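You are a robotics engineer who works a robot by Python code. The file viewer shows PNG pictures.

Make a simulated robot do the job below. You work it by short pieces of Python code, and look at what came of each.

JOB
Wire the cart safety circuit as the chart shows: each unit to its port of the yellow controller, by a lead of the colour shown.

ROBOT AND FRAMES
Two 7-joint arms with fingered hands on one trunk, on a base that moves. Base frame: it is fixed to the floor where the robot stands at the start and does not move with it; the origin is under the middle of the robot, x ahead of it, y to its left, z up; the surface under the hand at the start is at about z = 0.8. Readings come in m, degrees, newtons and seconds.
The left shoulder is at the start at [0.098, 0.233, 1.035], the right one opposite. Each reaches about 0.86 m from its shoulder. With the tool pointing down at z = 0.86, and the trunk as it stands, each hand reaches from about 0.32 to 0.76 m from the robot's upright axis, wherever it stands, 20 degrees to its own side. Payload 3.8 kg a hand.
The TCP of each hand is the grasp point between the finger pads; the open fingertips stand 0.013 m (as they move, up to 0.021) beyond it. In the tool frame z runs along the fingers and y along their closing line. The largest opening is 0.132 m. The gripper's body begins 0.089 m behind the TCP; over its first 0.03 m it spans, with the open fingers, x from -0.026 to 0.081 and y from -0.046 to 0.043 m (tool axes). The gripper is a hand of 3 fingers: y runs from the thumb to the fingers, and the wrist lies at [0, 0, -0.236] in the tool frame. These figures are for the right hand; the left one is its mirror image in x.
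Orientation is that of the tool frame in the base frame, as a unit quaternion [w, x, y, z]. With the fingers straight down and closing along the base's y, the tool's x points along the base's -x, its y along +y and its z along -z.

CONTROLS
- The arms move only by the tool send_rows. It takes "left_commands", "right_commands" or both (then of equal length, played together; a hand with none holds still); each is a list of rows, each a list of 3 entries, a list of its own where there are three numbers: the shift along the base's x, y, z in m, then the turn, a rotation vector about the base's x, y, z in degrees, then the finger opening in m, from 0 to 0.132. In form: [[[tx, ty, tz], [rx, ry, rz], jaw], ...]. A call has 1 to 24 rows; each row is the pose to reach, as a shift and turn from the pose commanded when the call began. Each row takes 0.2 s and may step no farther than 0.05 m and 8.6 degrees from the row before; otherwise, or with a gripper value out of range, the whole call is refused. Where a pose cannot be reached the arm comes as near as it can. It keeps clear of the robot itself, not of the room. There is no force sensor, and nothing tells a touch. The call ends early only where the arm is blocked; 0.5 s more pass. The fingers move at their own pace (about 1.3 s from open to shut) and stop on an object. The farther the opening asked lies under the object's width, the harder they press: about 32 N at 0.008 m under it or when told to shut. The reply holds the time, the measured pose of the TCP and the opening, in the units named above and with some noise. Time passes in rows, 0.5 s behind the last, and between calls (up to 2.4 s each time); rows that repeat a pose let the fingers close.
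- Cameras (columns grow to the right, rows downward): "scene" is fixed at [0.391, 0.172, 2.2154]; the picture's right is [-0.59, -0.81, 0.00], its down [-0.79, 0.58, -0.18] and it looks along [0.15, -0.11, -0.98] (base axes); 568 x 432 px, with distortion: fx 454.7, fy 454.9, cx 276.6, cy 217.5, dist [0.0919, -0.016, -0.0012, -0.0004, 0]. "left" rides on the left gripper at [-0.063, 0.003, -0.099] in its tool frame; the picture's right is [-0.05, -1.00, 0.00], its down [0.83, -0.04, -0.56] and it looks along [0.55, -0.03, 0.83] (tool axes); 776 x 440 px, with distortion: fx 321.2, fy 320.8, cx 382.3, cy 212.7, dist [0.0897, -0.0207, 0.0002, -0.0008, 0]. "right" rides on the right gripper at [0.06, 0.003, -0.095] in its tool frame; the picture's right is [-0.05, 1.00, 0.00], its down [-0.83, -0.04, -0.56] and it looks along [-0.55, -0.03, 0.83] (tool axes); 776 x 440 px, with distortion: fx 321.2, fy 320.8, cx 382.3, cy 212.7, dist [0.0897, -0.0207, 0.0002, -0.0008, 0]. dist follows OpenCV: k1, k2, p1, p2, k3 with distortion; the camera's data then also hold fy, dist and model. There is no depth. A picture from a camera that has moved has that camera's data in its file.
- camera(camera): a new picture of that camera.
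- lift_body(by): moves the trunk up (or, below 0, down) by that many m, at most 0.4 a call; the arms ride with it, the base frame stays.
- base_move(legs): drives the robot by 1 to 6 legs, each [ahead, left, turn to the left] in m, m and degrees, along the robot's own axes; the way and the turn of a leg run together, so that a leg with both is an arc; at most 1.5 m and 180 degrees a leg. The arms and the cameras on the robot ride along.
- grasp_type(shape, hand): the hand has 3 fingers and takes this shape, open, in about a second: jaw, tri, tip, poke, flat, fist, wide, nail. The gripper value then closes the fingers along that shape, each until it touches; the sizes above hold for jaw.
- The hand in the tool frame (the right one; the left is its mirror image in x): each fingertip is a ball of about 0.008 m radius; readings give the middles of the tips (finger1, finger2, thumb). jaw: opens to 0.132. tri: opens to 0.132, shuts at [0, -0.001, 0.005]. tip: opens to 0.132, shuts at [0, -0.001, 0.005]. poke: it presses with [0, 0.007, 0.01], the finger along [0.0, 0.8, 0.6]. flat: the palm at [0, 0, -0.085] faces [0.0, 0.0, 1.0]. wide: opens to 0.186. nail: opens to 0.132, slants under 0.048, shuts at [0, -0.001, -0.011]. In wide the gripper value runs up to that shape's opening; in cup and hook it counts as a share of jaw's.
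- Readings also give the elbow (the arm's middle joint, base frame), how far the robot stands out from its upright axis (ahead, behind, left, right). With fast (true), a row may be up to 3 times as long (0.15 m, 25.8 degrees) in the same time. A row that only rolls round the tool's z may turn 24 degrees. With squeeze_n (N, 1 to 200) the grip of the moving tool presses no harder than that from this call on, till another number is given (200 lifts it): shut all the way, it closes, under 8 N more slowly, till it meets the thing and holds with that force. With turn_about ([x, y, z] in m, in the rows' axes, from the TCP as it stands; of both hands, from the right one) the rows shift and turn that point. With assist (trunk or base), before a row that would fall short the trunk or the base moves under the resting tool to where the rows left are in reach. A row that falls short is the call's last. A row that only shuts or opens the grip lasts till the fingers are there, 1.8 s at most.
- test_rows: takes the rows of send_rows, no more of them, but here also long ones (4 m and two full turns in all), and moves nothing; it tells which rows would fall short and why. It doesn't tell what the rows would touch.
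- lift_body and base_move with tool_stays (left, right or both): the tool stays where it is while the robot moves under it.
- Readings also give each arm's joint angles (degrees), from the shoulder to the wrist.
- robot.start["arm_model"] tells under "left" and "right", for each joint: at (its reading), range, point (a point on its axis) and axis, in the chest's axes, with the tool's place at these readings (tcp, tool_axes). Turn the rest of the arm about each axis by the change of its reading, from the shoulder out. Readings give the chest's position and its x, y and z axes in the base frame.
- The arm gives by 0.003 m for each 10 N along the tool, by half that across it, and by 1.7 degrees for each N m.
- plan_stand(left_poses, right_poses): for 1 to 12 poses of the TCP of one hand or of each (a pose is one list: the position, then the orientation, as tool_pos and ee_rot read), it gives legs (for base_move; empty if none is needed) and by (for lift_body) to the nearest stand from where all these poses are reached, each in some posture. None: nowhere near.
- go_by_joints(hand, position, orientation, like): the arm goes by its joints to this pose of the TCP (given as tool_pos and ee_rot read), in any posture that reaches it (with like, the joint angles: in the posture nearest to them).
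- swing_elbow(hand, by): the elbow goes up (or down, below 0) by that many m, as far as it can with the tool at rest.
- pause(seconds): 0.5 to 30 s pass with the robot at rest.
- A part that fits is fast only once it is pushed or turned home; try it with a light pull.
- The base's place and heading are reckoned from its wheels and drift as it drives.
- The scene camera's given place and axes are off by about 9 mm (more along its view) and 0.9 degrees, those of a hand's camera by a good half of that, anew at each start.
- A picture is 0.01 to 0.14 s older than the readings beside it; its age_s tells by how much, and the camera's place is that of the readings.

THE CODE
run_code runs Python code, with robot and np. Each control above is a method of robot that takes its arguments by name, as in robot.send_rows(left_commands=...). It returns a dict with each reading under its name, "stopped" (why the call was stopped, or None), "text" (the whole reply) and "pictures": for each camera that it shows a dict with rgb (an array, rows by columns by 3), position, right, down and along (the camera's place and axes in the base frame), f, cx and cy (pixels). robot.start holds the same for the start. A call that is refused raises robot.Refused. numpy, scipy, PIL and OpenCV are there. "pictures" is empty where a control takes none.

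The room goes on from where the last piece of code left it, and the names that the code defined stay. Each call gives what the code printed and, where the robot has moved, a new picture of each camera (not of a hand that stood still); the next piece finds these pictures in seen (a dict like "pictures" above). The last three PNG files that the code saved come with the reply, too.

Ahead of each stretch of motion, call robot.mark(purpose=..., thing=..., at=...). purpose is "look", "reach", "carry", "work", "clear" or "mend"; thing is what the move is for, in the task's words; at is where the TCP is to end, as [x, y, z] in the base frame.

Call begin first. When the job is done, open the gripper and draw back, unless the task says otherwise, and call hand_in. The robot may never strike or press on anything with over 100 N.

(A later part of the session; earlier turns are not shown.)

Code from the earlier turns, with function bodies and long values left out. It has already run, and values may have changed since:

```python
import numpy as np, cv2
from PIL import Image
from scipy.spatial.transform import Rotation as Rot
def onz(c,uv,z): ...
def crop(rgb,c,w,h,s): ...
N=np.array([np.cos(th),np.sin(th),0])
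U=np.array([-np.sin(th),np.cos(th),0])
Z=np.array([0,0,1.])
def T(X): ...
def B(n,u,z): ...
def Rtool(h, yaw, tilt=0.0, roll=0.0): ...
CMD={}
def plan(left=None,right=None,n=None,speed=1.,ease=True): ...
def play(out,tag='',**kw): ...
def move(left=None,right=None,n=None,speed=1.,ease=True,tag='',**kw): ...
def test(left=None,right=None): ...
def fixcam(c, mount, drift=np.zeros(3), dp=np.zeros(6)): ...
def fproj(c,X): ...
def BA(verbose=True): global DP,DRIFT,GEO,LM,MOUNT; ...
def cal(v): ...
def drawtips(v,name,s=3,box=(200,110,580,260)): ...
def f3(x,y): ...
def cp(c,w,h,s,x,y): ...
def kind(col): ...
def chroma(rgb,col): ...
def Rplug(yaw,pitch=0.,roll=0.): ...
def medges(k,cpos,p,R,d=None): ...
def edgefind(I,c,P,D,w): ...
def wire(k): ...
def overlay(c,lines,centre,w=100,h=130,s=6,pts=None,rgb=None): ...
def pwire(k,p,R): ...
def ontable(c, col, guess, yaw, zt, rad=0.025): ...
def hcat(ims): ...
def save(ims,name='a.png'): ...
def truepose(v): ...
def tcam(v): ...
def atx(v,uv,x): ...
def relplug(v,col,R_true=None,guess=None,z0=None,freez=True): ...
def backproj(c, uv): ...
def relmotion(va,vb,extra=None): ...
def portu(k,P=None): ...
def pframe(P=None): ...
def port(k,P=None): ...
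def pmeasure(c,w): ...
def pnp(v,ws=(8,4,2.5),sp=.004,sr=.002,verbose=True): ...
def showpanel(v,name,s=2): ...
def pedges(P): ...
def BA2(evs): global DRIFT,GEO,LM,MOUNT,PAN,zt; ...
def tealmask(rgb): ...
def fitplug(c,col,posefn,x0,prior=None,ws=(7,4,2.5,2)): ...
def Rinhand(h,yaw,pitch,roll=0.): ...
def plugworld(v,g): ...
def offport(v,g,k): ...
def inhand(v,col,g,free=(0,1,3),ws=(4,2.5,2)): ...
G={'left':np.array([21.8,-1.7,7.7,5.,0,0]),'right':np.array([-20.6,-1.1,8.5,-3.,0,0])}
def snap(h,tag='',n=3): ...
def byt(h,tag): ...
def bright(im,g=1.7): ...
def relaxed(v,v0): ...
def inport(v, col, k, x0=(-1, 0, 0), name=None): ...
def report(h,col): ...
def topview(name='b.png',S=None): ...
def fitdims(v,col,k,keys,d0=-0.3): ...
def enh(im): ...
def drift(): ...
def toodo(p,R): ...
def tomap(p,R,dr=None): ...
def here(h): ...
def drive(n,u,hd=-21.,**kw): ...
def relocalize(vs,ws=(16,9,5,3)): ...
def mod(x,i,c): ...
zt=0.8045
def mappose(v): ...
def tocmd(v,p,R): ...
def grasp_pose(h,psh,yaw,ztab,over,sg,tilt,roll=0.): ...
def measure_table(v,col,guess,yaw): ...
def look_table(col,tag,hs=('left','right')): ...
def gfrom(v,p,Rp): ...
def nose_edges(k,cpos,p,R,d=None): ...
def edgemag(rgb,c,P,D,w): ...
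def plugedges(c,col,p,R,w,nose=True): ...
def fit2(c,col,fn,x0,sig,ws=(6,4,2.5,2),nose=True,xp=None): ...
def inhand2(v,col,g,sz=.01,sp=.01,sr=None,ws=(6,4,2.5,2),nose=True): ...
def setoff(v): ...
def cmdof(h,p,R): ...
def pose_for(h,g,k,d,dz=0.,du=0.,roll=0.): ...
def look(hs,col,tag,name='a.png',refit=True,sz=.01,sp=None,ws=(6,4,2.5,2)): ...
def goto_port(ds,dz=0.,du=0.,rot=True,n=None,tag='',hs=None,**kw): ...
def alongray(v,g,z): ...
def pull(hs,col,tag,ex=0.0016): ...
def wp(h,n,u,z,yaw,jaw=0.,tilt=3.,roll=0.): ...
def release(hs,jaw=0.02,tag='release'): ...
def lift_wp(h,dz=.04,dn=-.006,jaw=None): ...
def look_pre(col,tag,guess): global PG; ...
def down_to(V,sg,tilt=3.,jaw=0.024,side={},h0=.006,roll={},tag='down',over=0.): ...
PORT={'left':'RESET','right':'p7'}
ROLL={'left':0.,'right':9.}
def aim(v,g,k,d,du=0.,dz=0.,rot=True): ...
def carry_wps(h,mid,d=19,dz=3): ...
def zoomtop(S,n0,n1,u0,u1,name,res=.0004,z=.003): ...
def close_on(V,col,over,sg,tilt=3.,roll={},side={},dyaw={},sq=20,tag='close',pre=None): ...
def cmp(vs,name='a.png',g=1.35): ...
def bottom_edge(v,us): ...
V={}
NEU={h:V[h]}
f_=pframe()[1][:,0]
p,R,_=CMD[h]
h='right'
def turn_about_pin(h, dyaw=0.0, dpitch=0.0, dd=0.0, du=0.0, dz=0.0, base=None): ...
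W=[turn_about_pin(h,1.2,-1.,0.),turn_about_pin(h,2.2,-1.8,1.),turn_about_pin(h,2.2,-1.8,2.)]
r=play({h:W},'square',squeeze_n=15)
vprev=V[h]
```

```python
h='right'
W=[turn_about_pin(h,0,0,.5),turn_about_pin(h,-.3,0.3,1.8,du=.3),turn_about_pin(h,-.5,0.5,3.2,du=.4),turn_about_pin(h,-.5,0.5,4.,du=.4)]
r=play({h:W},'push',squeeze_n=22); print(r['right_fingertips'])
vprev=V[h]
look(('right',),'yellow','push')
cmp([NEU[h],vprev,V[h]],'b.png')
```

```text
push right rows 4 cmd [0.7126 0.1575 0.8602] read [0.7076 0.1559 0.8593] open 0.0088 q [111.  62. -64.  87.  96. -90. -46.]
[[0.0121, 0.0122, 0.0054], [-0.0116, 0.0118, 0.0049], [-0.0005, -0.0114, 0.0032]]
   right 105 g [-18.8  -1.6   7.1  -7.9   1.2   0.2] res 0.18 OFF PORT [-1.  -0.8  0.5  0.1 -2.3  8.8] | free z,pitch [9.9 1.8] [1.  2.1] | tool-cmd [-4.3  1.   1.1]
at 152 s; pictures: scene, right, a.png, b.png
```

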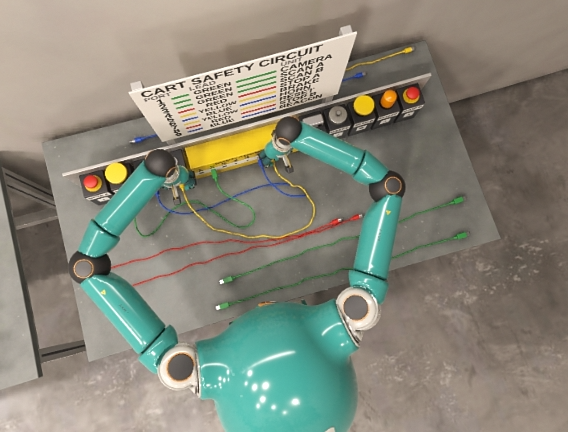

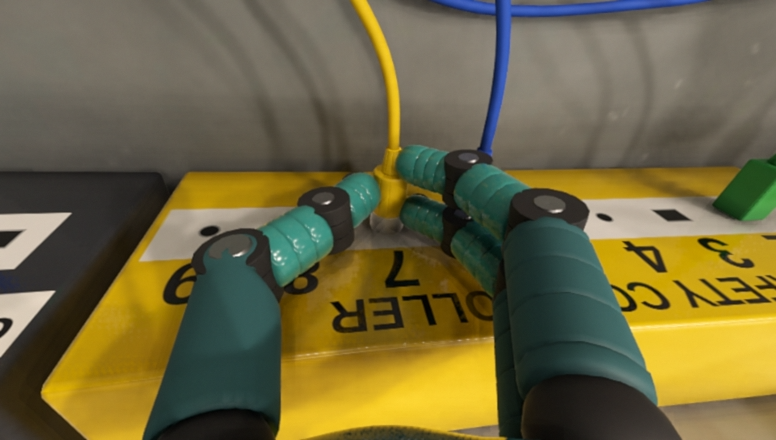

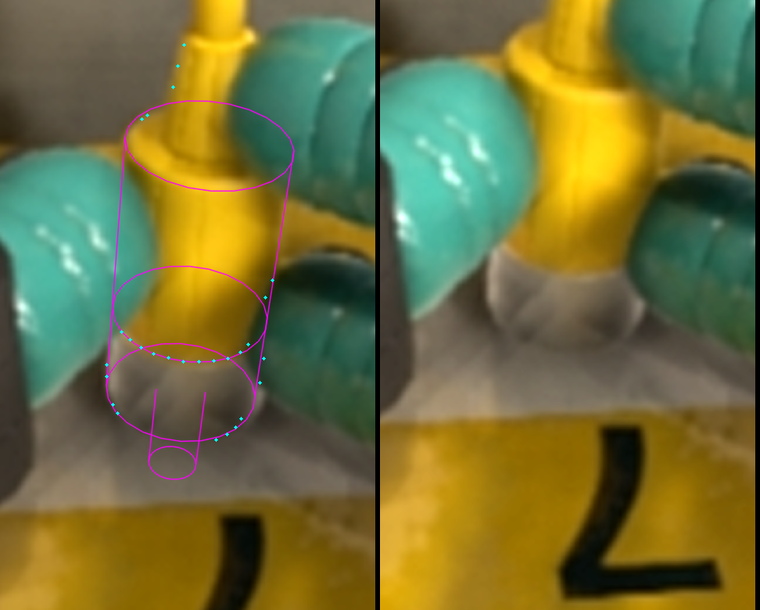

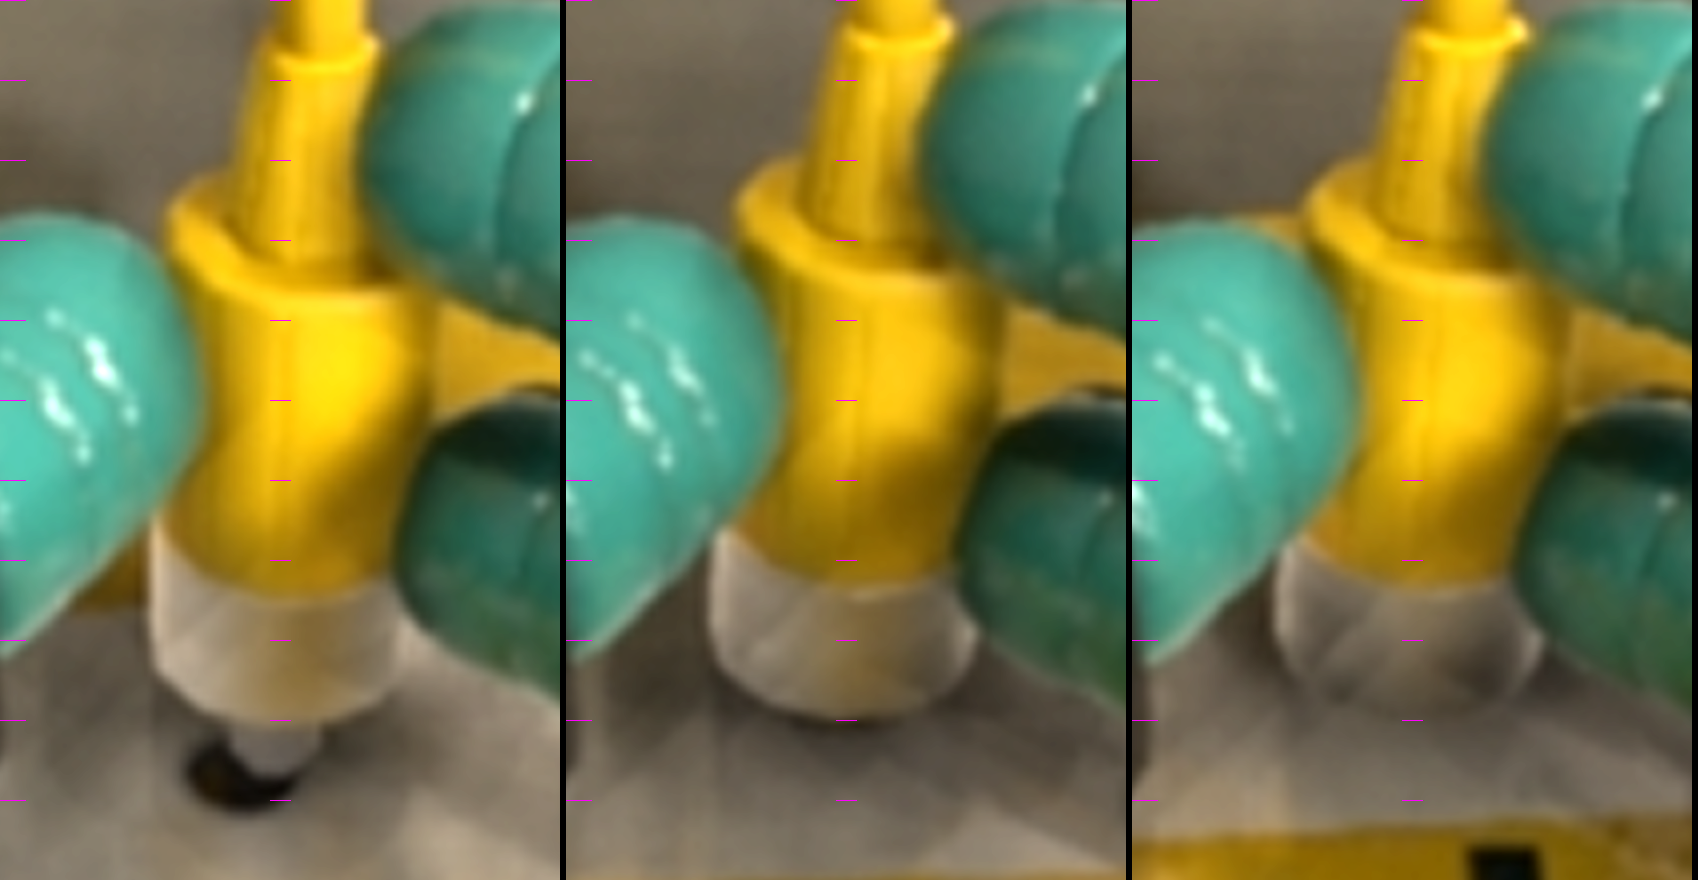

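```python
h='right'
W=[turn_about_pin(h,0,0.6,1.2),turn_about_pin(h,0,1.,2.2)]
r=play({h:W},'push'); print(r['right_fingertips'])
vprev=V[h]
look(('right',),'yellow','push')
```

```text
push right rows 2 cmd [0.7147 0.1575 0.8598] read [0.7079 0.1559 0.8593] open 0.0088 q [111.  62. -63.  87.  96. -89. -46.]
[[0.0121, 0.0122, 0.0054], [-0.0116, 0.0118, 0.0049], [-0.0005, -0.0114, 0.0032]]
   right 106 g [-18.5  -1.7   7.1  -8.4   1.2   0.2] res 0.15 OFF PORT [-1.  -0.6  0.8 -0.1 -1.7  8.9] | free z,pitch [9.6 2.3] [0.9 1.8] | tool-cmd [-6.2  1.4  1.5]
at 153 s; pictures: scene, a.png
```

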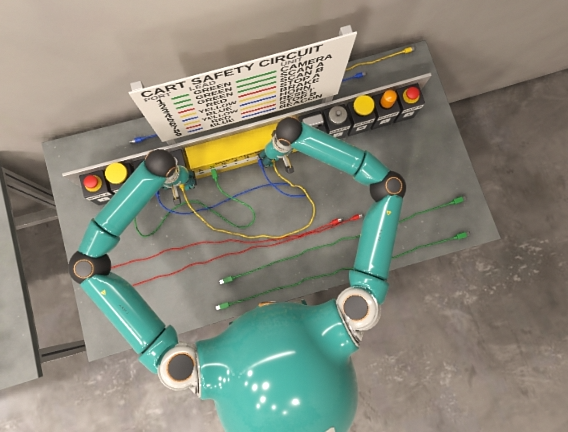

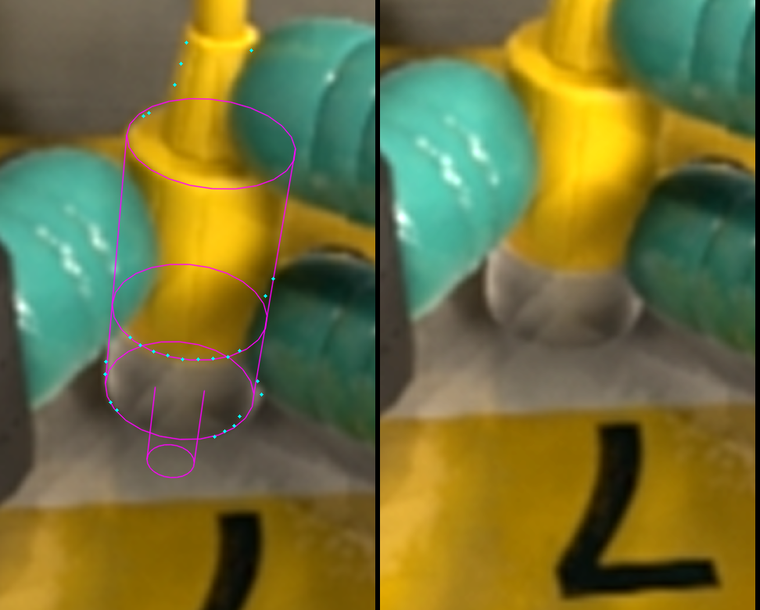

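```python
pull(('right',),'yellow','pull')
```

```text
pull right rows 2 cmd [0.7063 0.1574 0.8608] read [0.7071 0.1572 0.8594] open 0.0087 q [111.  63. -63.  89.  95. -88. -45.]
   right 106 g [-19.   -1.8   7.1  -8.3   1.2   0.2] res 0.26 OFF PORT [-1.1 -1.   1.3 -0.5 -0.7  8.6] | free z,pitch [10.1  0. ] [1.  2.1] | tool-cmd [1.5 1.3 0.7]
   pull right [ 0.8 -0.2  0.2]
at 153 s; pictures: scene, a.png
```

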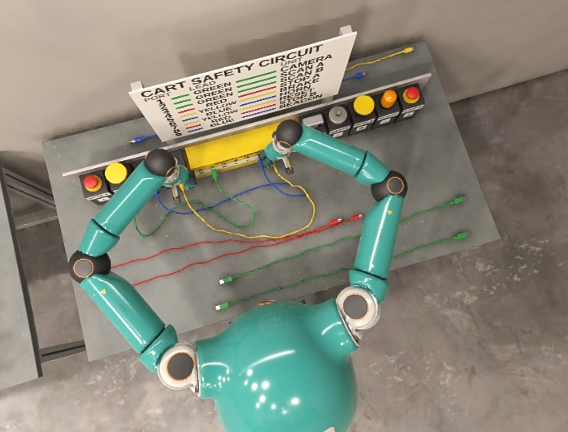

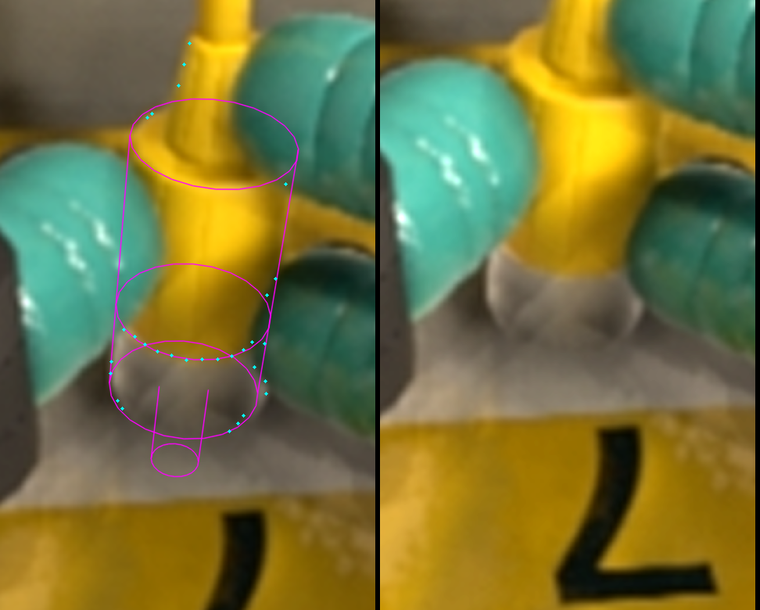

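```python
S=topview('b.png'); zoomtop(S,0.38,0.72,-0.15,0.40,'c.png',res=.0005)
WL=[lift_wp('left',.02,-.02),wp('left',0.61,0.58,0.93,40,0.024),wp('left',0.525,0.715,0.885,90,0.024)]
WR=[lift_wp('right',.04,-.006,0.017),wp('right',0.58,0.10,0.92,-40,0.024),wp('right',0.468,0.055,0.875,-90,0.024)]
test(WL,WR)
```

```text
every row is in reach
left fingertips at the last pose, as now bent (base frame): [[0.752, 0.473, 0.878], [0.76, 0.496, 0.88], [0.719, 0.498, 0.88]]
right fingertips at the last pose, as now bent (base frame): [[0.472, -0.105, 0.868], [0.464, -0.128, 0.869], [0.447, -0.109, 0.87]]
at 153 s; pictures: scene, b.png, c.png
```

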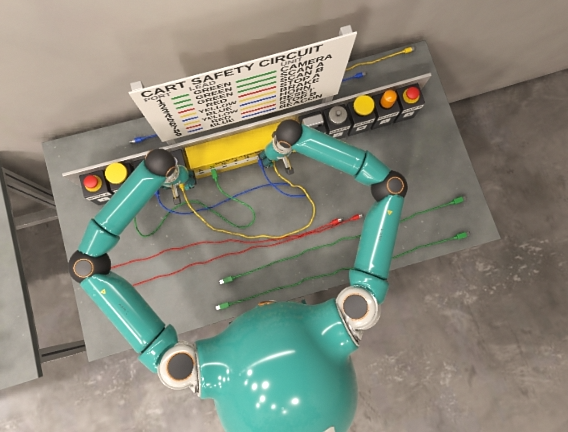

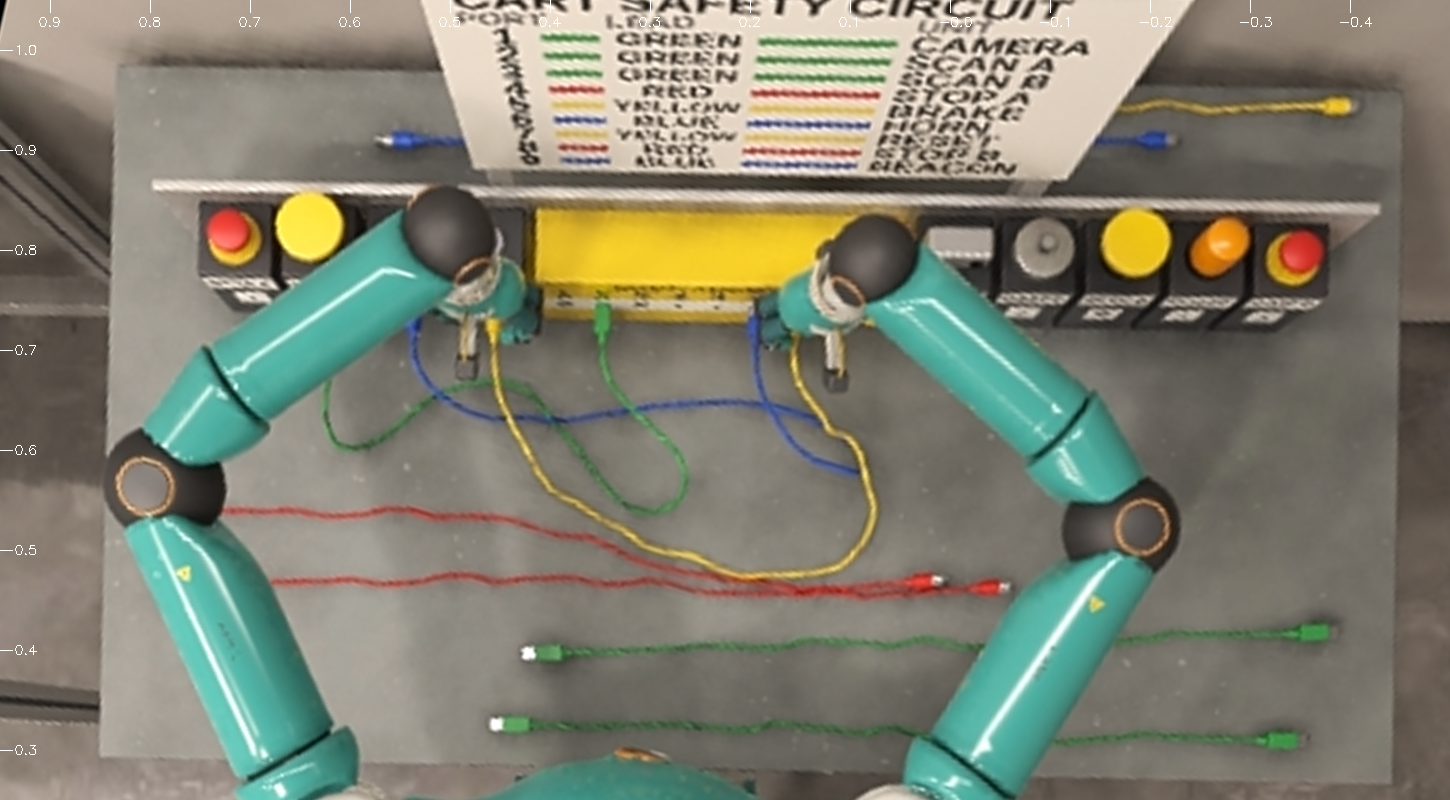

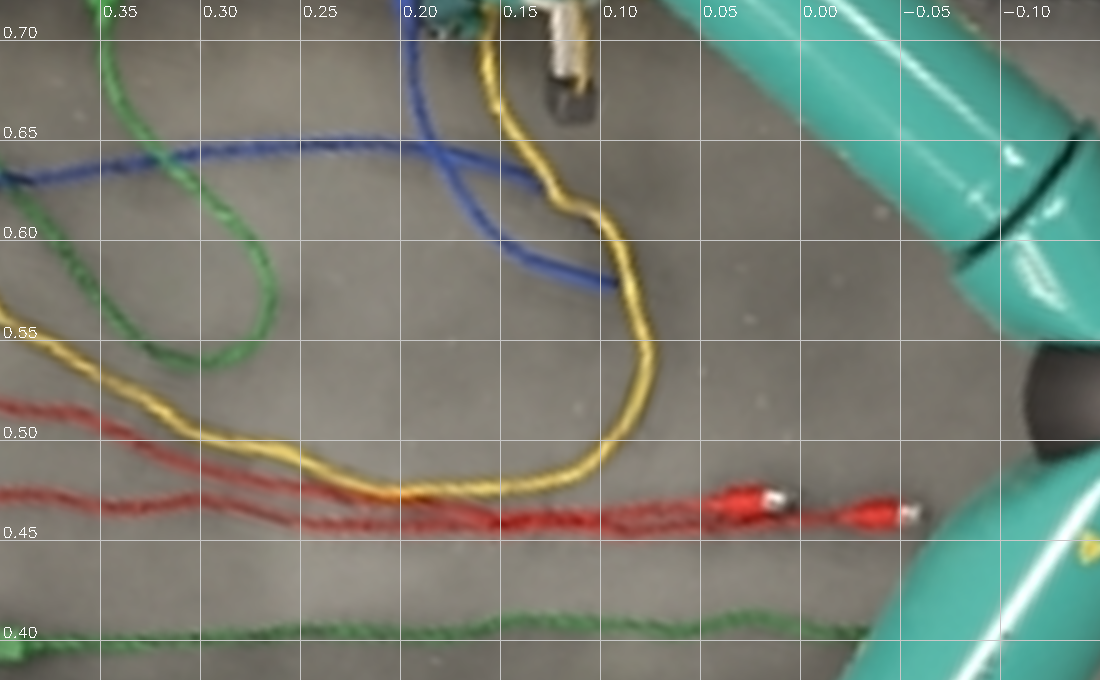

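```python
robot.mark(purpose='clear',thing='yellow lead plug in port 7',at=[float(x) for x in lift_wp('right')[0]])
release(('right',),0.0175)
WL=[lift_wp('left',.012,-.02),wp('left',0.62,0.57,0.925,40,0.024),wp('left',0.538,0.742,0.875,90,0.024)]
WR=[lift_wp('right',.04,-.004,0.0175),wp('right',0.59,0.11,0.915,-40,0.024),wp('right',0.468,0.050,0.868,-90,0.024)]
robot.mark(purpose='reach',thing='red lead, both plugs',at=[float(x) for x in WR[-1][0]])
r=move(left=WL,right=WR,speed=.9,tag='pre')
S=topview('b.png')
```

```text
release right rows 2 cmd [0.7071 0.1572 0.861 ] read [0.7068 0.1572 0.8595] open 0.0179 q [110.  63. -63.  89.  95. -88. -45.]
pre left rows 16 cmd [0.5384 0.7408 0.8752] read [0.538  0.74   0.8746] open 0.0232 q [109. 113. -74. 118. 104. -88.  32.]
pre right rows 16 cmd [0.468  0.0482 0.8675] read [0.4693 0.0481 0.866 ] open 0.0225 q [110.  98. -65. 140. 106. -90.  68.]
at 159 s; pictures: scene, right, left, b.png
```

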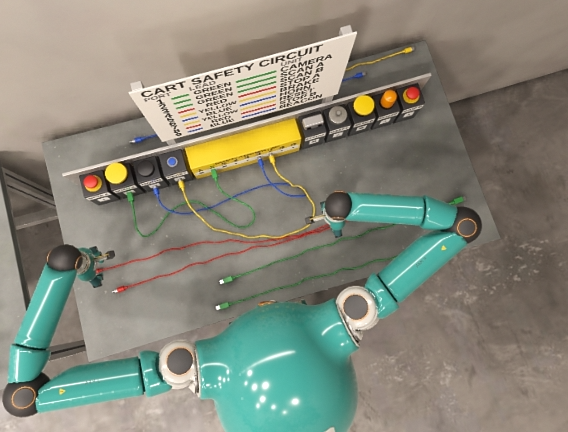

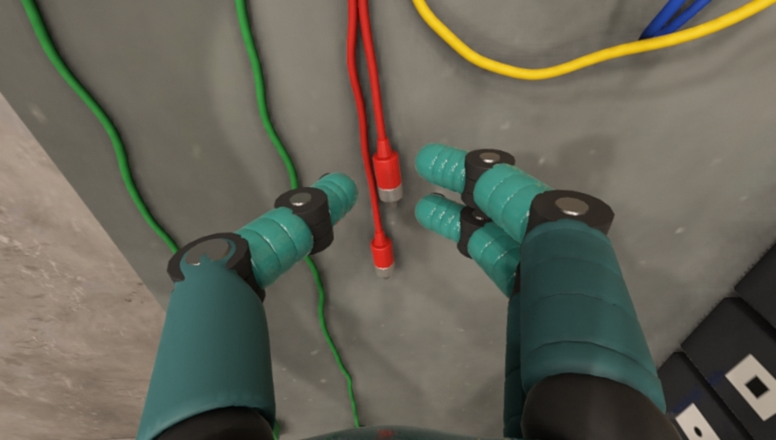

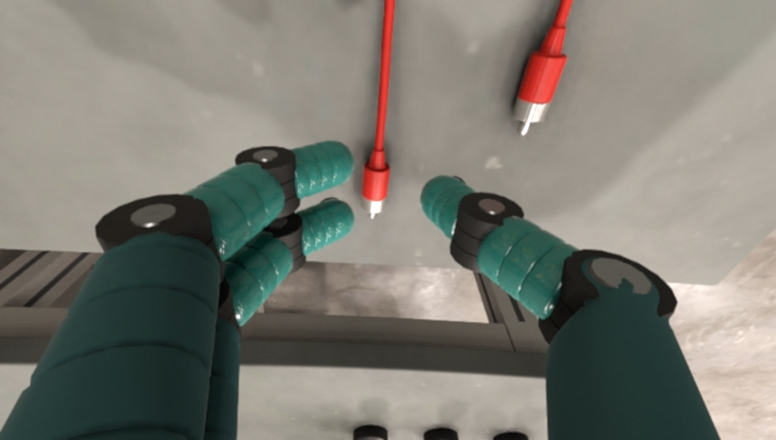

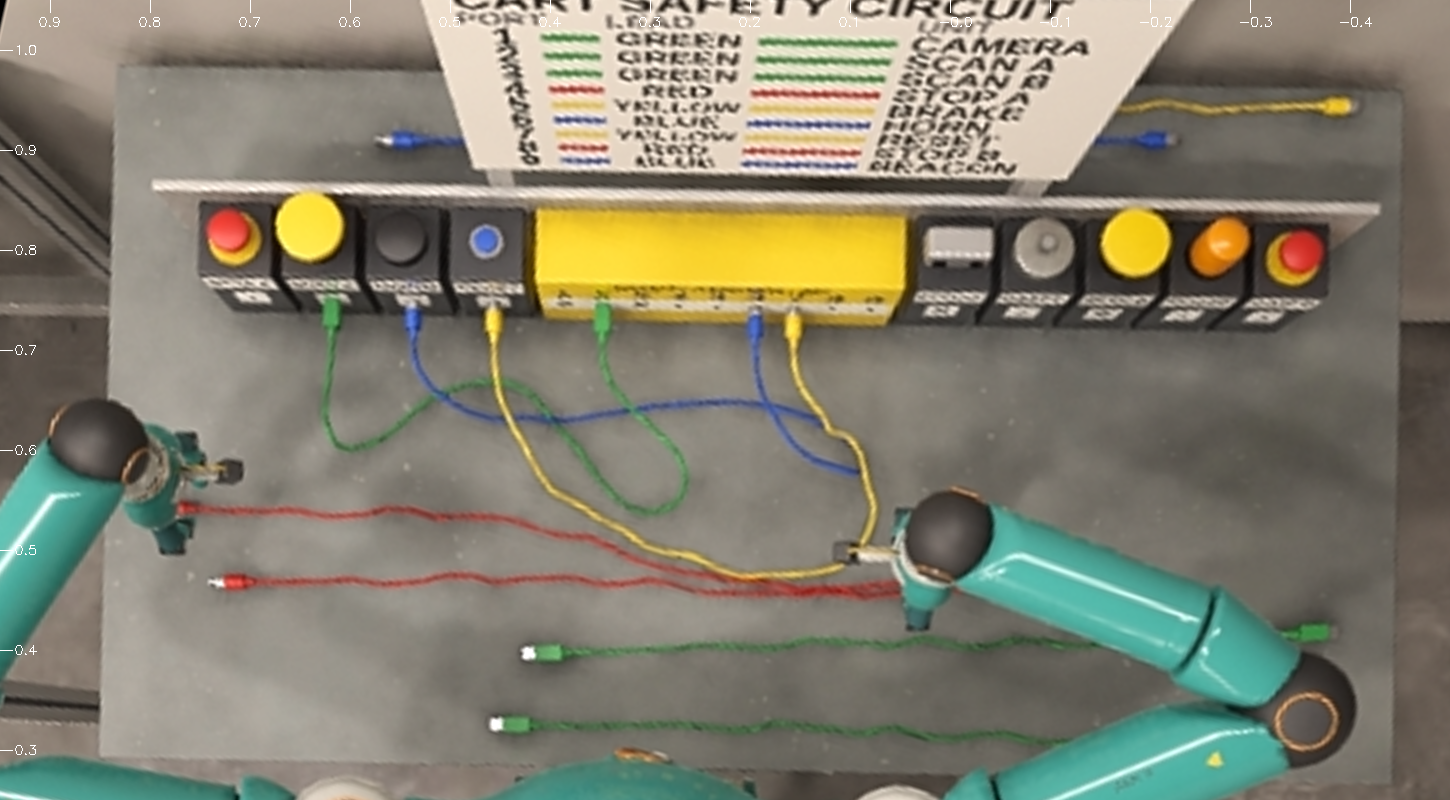

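```python
V=look_pre('red','pre',{'left':(B(0.541,0.772,zt+.007),90),'right':(B(0.470,0.030,zt+.007),-90)})
v=V['right']; c=cal(v)
Image.fromarray(bright(crop(v['rgb'],(380,170),130,260,4),1.3)).save('b.png')
for px in [(352,60),(358,100),(366,150),(373,190),(378,225)]: print(px,T(onz(c,px,zt+.003)).round(4))
vv=dict(v); ps2,y2,pf2,im=measure_table(vv,'red',B(0.463,-0.035,zt+.007),-90)
```

```text
left on table [543.9 790.  811.8] 87.2 free [543.9 791.4 809.7  87.2] tool [539.3 741.9 875.5]
pnp right pre 41 med 0.06 dp [ 0.02 -0.49 -0.52] [-0.05  0.    0.02]
  right on table [471.5  11.2 811.8] -84.6 free [471.4   9.2 808.7 -84.7] tool [469.9  49.3 868.2]
(352, 60) [[0.4558 0.0872 0.8075]]
(358, 100) [[0.4567 0.0686 0.8075]]
(366, 150) [[0.4583 0.0405 0.8075]]
(373, 190) [[0.4603 0.0131 0.8075]]
(378, 225) [[ 0.4616 -0.0153  0.8075]]
  right on table [464.3 -54.6 811.8] -86.3 free [464.  -58.9 807.8 -86.4] tool [469.9  49.3 868.2]
at 159 s; pictures: a.png, b.png
```

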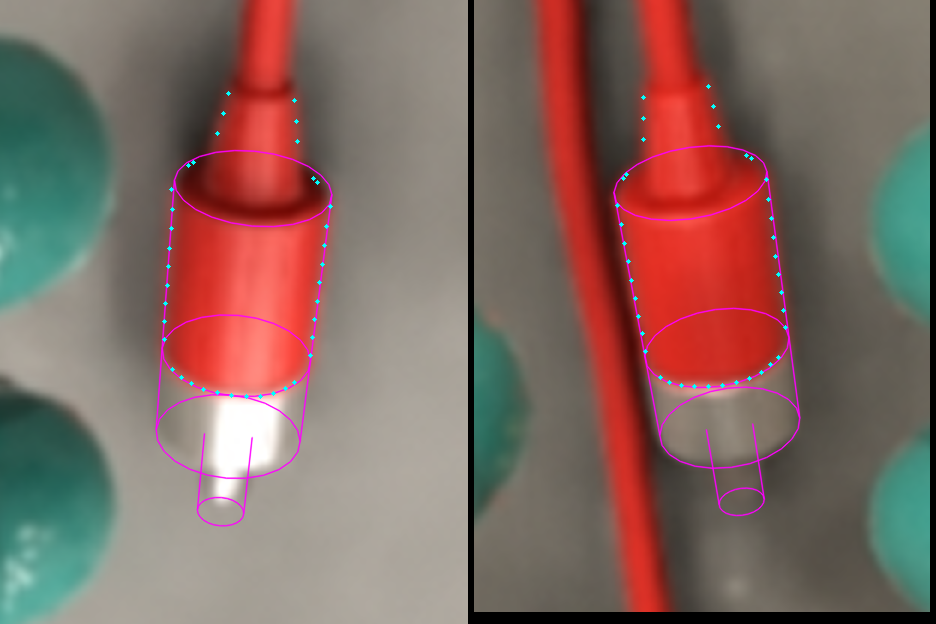

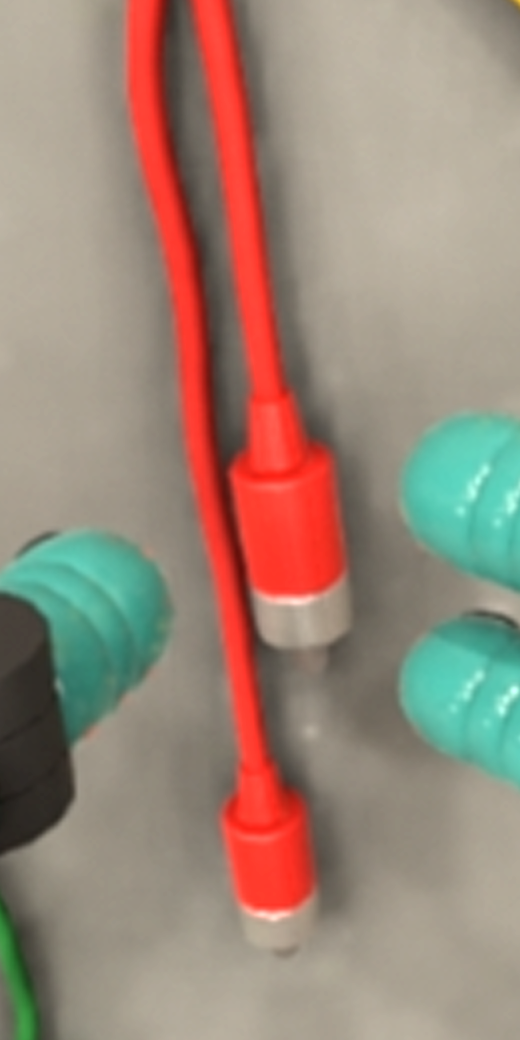

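```python
def gp(h,sg=.0205,tilt=3.,over=0.,roll=0.):
    v=V[h]; ps,y,pf=v['plug']; return tocmd(v,*grasp_pose(h,ps,y,zt,over,sg,tilt,roll))
def wv(h,n,u,z,yaw,jaw,tilt=0.,roll=0.): return (*tocmd(V[h],B(n,u,z),Rtool(h,yaw,tilt,roll)),jaw)
pl,Rl=gp('left'); pr,Rr=gp('right')
robot.mark(purpose='reach',thing='red lead plugs (nudging the other red lead out of the way)',at=[float(x) for x in pr])
A=plan(left=[(pl+Z*.035-U*.005,Rl,.024),(pl+Z*.007,Rl,.024)],right=[wv('right',0.464,-0.022,0.843,-87,.024),wv('right',0.462,-0.030,0.8195,-86,.024)],speed=.7)
hold=A['left'][-1]
q=[wv('right',0.455,-0.030,0.8195,-82,.024),wv('right',0.446,-0.030,0.8195,-77,.024),wv('right',0.439,-0.030,0.8195,-73,.024),wv('right',0.442,-0.029,0.829,-74,.024),wv('right',0.448,-0.018,0.843,-77,.023),(pr+Z*.028-N*.006-U*.018,Rot.from_euler('z',3,degrees=True).as_matrix()@Rr,.022),(pr+Z*.02,Rr,.021)]
A['right']+= [list(x) for x in q]; A['left']+=[hold]*len(q)
r=play(A,'nudge')
V=look_table('red','tab')
```

```text
nudge left rows 12 cmd [0.5425 0.7682 0.8248] read [0.5435 0.7672 0.825 ] open 0.0232 q [103. 113. -78. 116. 100. -80.  25.]
nudge right rows 12 cmd [0.4682 0.0308 0.8374] read [0.4669 0.0315 0.8353] open 0.0212 q [106. 101. -68. 141. 100. -86.  60.]
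  left on table [544.  788.8 811.8] 87.0 free [543.9 790.7 809.3  87.2] tool [543.6 768.6 824.4]
  right on table [471.   12.  811.8] -83.8 free [471.3   9.9 808.6 -83.7] tool [467.   32.8 835.7]
at 164 s; pictures: scene, right, left, a.png
```

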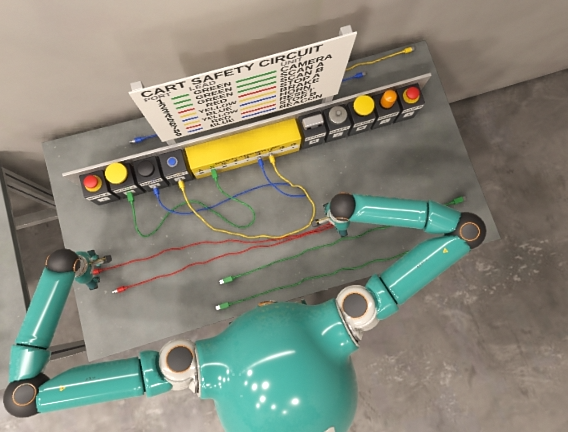

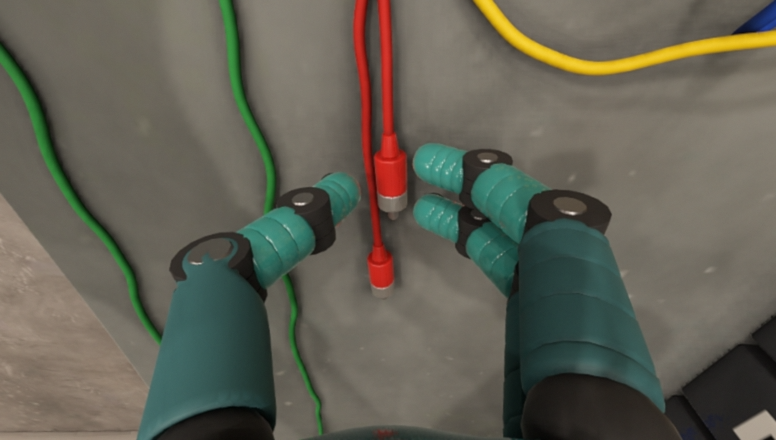

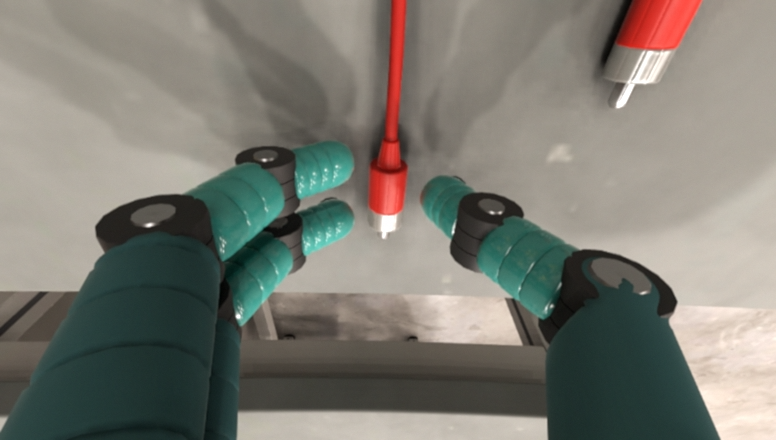

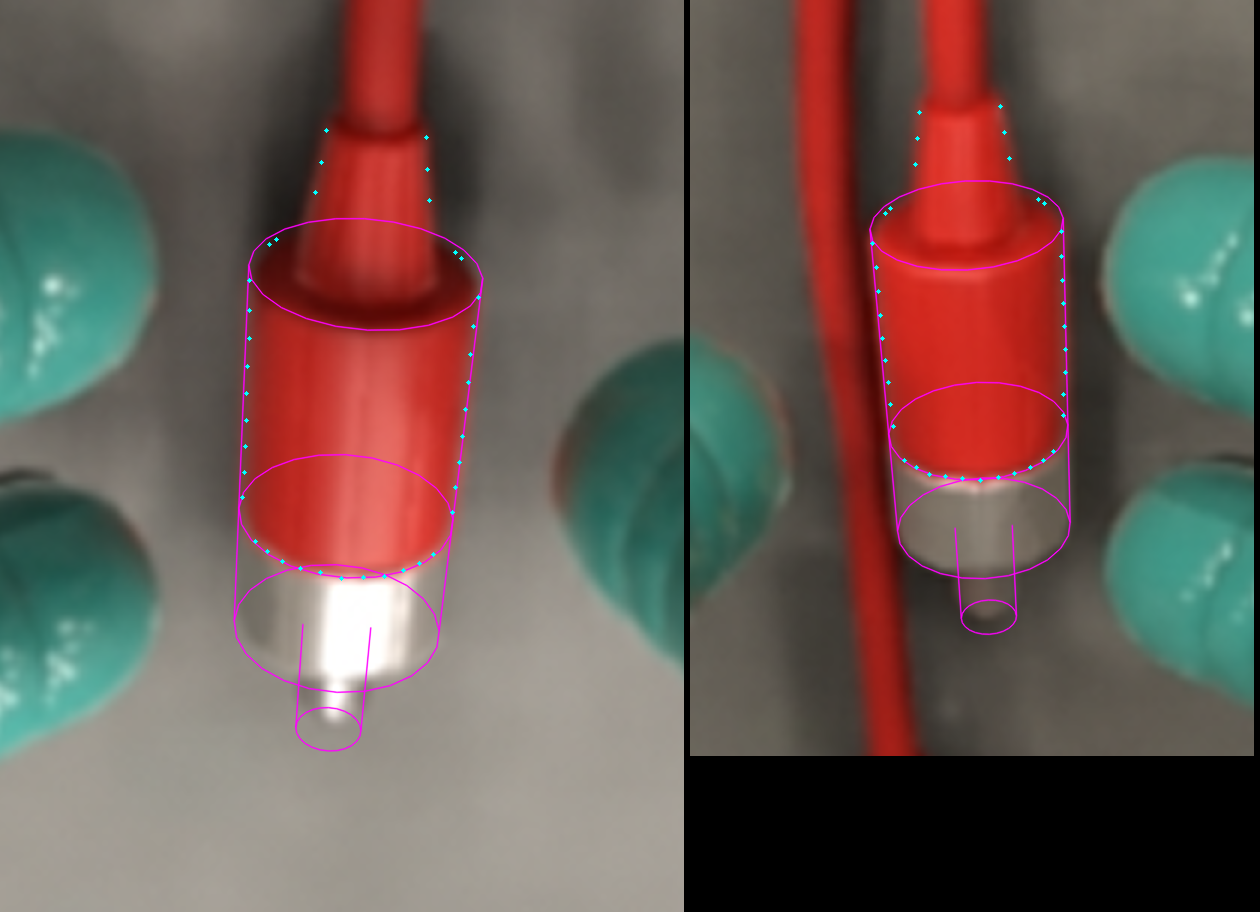

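```python
h='right'
pr,Rr=gp(h,roll=2.); ps,y,_=V[h]['plug']; f=Rplug(y)[:,0]; yv=Rplug(y)[:,1]
vv=dict(V[h]); ps2,y2,pf2,im=measure_table(vv,'red',B(0.463,-0.040,zt+.007),-86)
P=lambda s,yy,z:[pr+f*s*1e-3+yv*yy*1e-3+Z*z*1e-3,Rr,.021]
robot.mark(purpose='reach',thing='red lead right plug, sweeping the other cord aside with the thumb',at=[float(x) for x in pr])
L=[P(15,5,21),P(38,16,19),P(43.5,19,12),P(43.5,19,4),P(43.5,18,0.5),P(43,9,0.3),P(41,0.5,0.3),P(32,-1,0.3),P(18,-1,0.3),P(6,-.5,0.3),P(0,0,0.5)]
r=play({h:L},'sweep')
Vr=look_table('red','tab',('right',)); V['right']=Vr['right']
```

```text
right on table [469.  -52.7 811.8] -83.1 free [469.1 -57.  808.1 -83.1] tool [467.   32.8 835.7]
sweep right rows 11 cmd [0.4703 0.0307 0.8204] read [0.4695 0.0303 0.8204] open 0.0209 q [102. 102. -67. 143.  96. -83.  60.]
  right on table [471.6  12.7 811.8] -84.0 free [471.7  10.8 809.3 -84.1] tool [470.   32.  821.5]
at 167 s; pictures: scene, right, a.png
```

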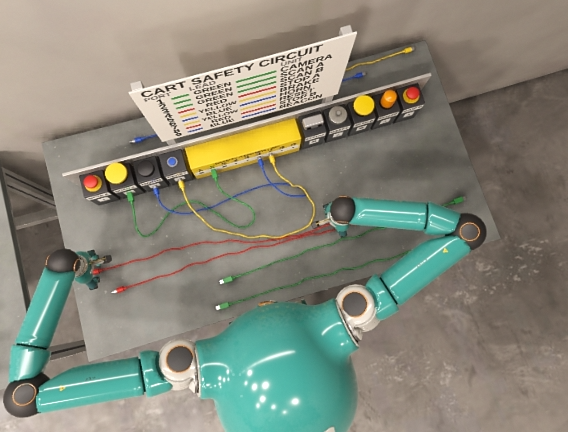

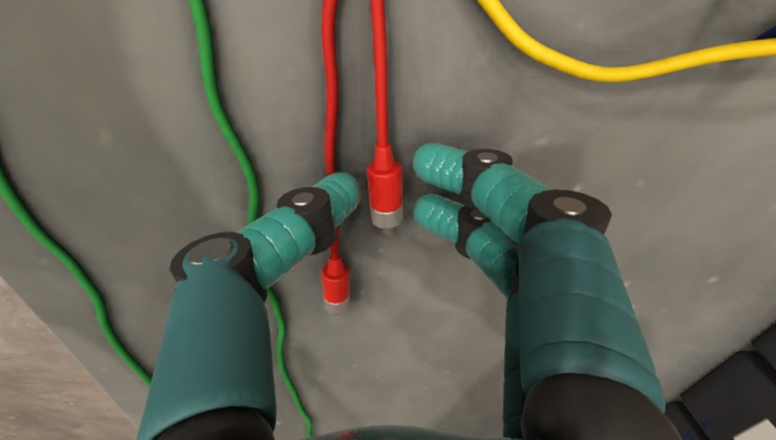

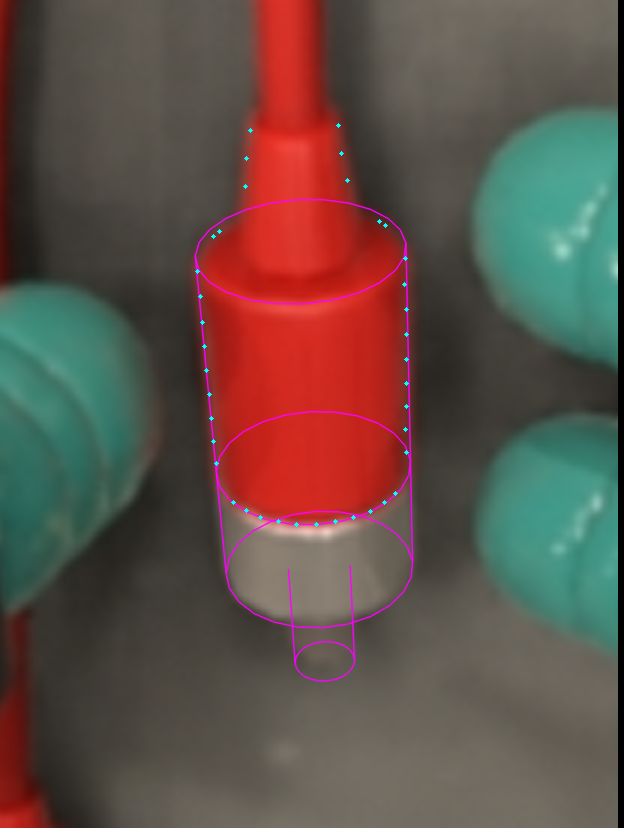

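```python
V2=close_on(V,'red',0.003,0.0203,3.,side={'right':.002},roll={'right':1.},sq=8)
```

```text
close left rows 4 cmd [0.5423 0.7678 0.8155] read [0.5435 0.7668 0.8153] open 0.0082 q [102. 113. -79. 116.  99. -78.  25.]
close right rows 4 cmd [0.4701 0.0318 0.814 ] read [0.4707 0.0315 0.8142] open 0.0094 q [101. 101. -67. 142.  96. -82.  60.]
  left [[-0.0122, 0.012, 0.0058], [0.0116, 0.0141, 0.0046], [0.0003, -0.0126, 0.0041]] expected [20.8 -1.2  6.3  0.2  2.8 -0.2] fit [21.3 -1.3  6.3  3.6  2.8 -0.2] free z [22.2  7.4] 1.0 tool z 816.9 read z 0.8153 tool-cmd [ 1.4 -0.4  1.4] before [ 0.8  0.2 -0.4]
  right [[0.0117, 0.0123, 0.0047], [-0.0113, 0.0137, 0.0047], [0.0003, -0.0127, 0.0033]] expected [-18.    0.3   5.4  -0.    3.   -1.2] fit [-20.   -0.6   5.4  -3.6   3.   -1.2] free z [-22.3   8.6] 0.9 tool z 816.2 read z 0.8142 tool-cmd [-0.1 -1.4  2.2] before [0.4 1.  1.1]
at 168 s; pictures: scene, right, left, a.png
```

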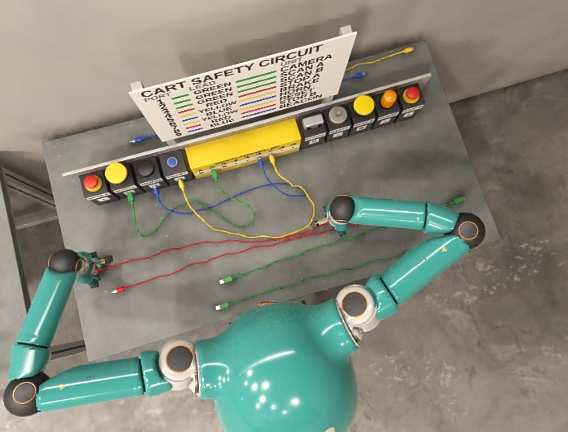

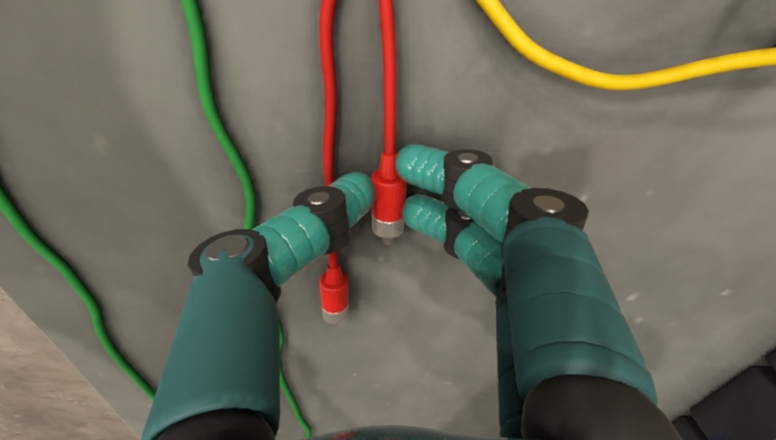

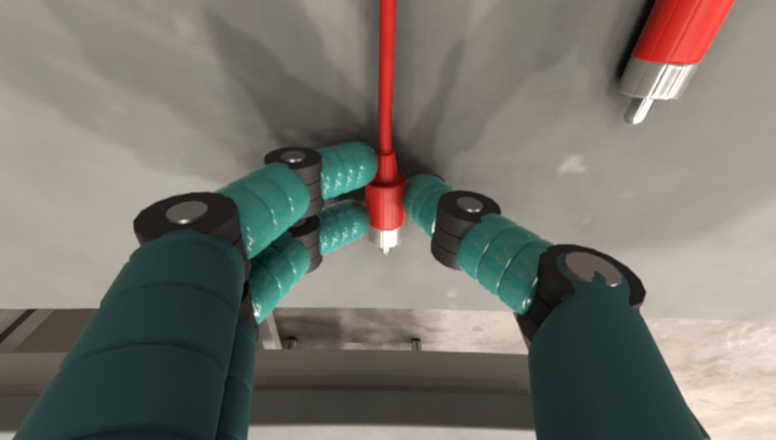

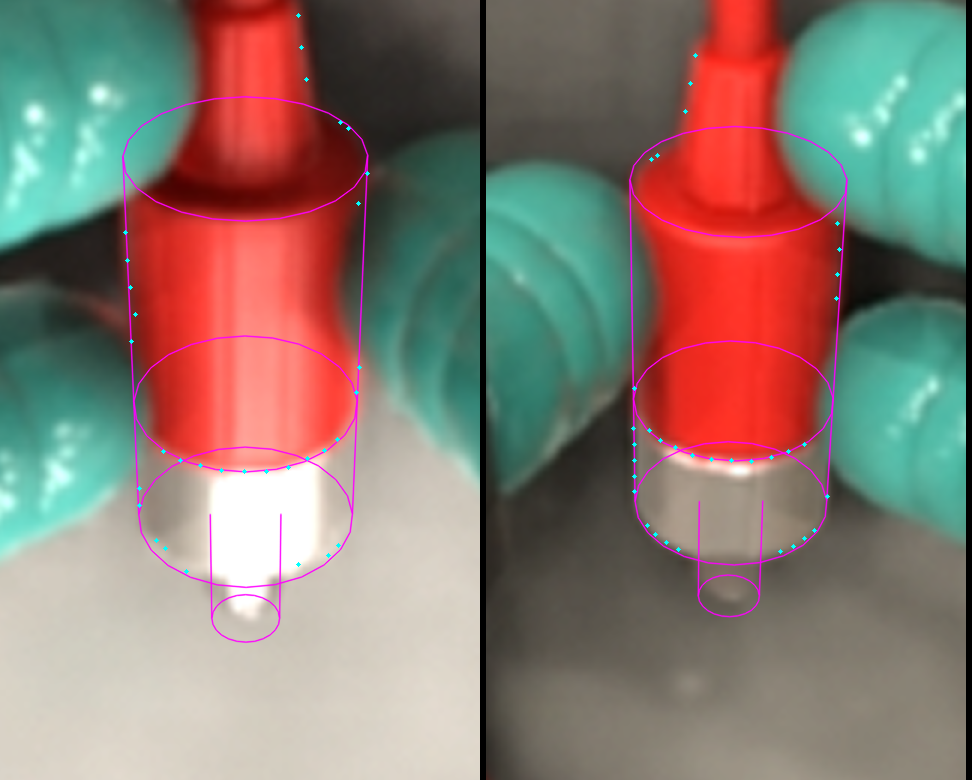

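```python
G['right']=alongray(V2['right'],G['right'],6.4)
PORT.update(left='STOPA',right='p4'); ROLL.update(left=0.,right=0.)
WL=[(CMD['left'][0]+Z*.03-U*.004,CMD['left'][1],0.)]+carry_wps('left',[(0.56,0.745,0.895,68),(0.62,0.71,0.90,25)],d=17,dz=2)
WR=[(CMD['right'][0]+Z*.03+U*.004+N*.003,CMD['right'][1],0.)]+carry_wps('right',[(0.505,0.10,0.91,-66),(0.60,0.225,0.915,-25)],d=17,dz=2)
robot.mark(purpose='carry',thing='red lead to STOP A and port 4',at=[float(x) for x in WR[-1][0]])
r=move(left=WL,right=WR,speed=.8,tag='carry'); print(r['left_fingertips'],r['right_fingertips'])
V={}; VC=V2
look(('left','right'),'red','carry')
cmp([VC['left'],V['left'],VC['right'],V['right']],'b.png')
```

```text
carry left rows 18 cmd [0.6989 0.6853 0.8623] read [0.6995 0.6839 0.861 ] open 0.0082 q [113.  85. -76.  88.  99. -87. -65.]
carry right rows 18 cmd [0.6922 0.2706 0.8609] read [0.6928 0.2699 0.8595] open 0.0079 q [118.  44. -68.  83.  91. -94. -28.]
[[-0.0122, 0.012, 0.0058], [0.0116, 0.0134, 0.0047], [0.0003, -0.0117, 0.004]] [[0.0117, 0.0123, 0.0047], [-0.0121, 0.0129, 0.0059], [-0.0008, -0.0126, 0.0028]]
   left 97 g [21.2 -1.5  6.3  5.2  2.8 -0.2] res 0.27 OFF PORT [-19.3  -0.9   1.7   1.5   0.1   0. ] | free z,pitch [8.1 4. ] [0.7 1.5] | tool-cmd [-1.3 -0.8 -0.7]
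   right 99 g [-20.3  -0.6   6.4  -3.9   3.   -1.2] res 0.29 OFF PORT [-17.   -1.    1.7  -0.3  -0.    0.4] | free z,pitch [10.2  0.8] [0.9 1.9] | tool-cmd [ 0.8 -0.1  0.9]
at 172 s; pictures: scene, right, left, a.png
```

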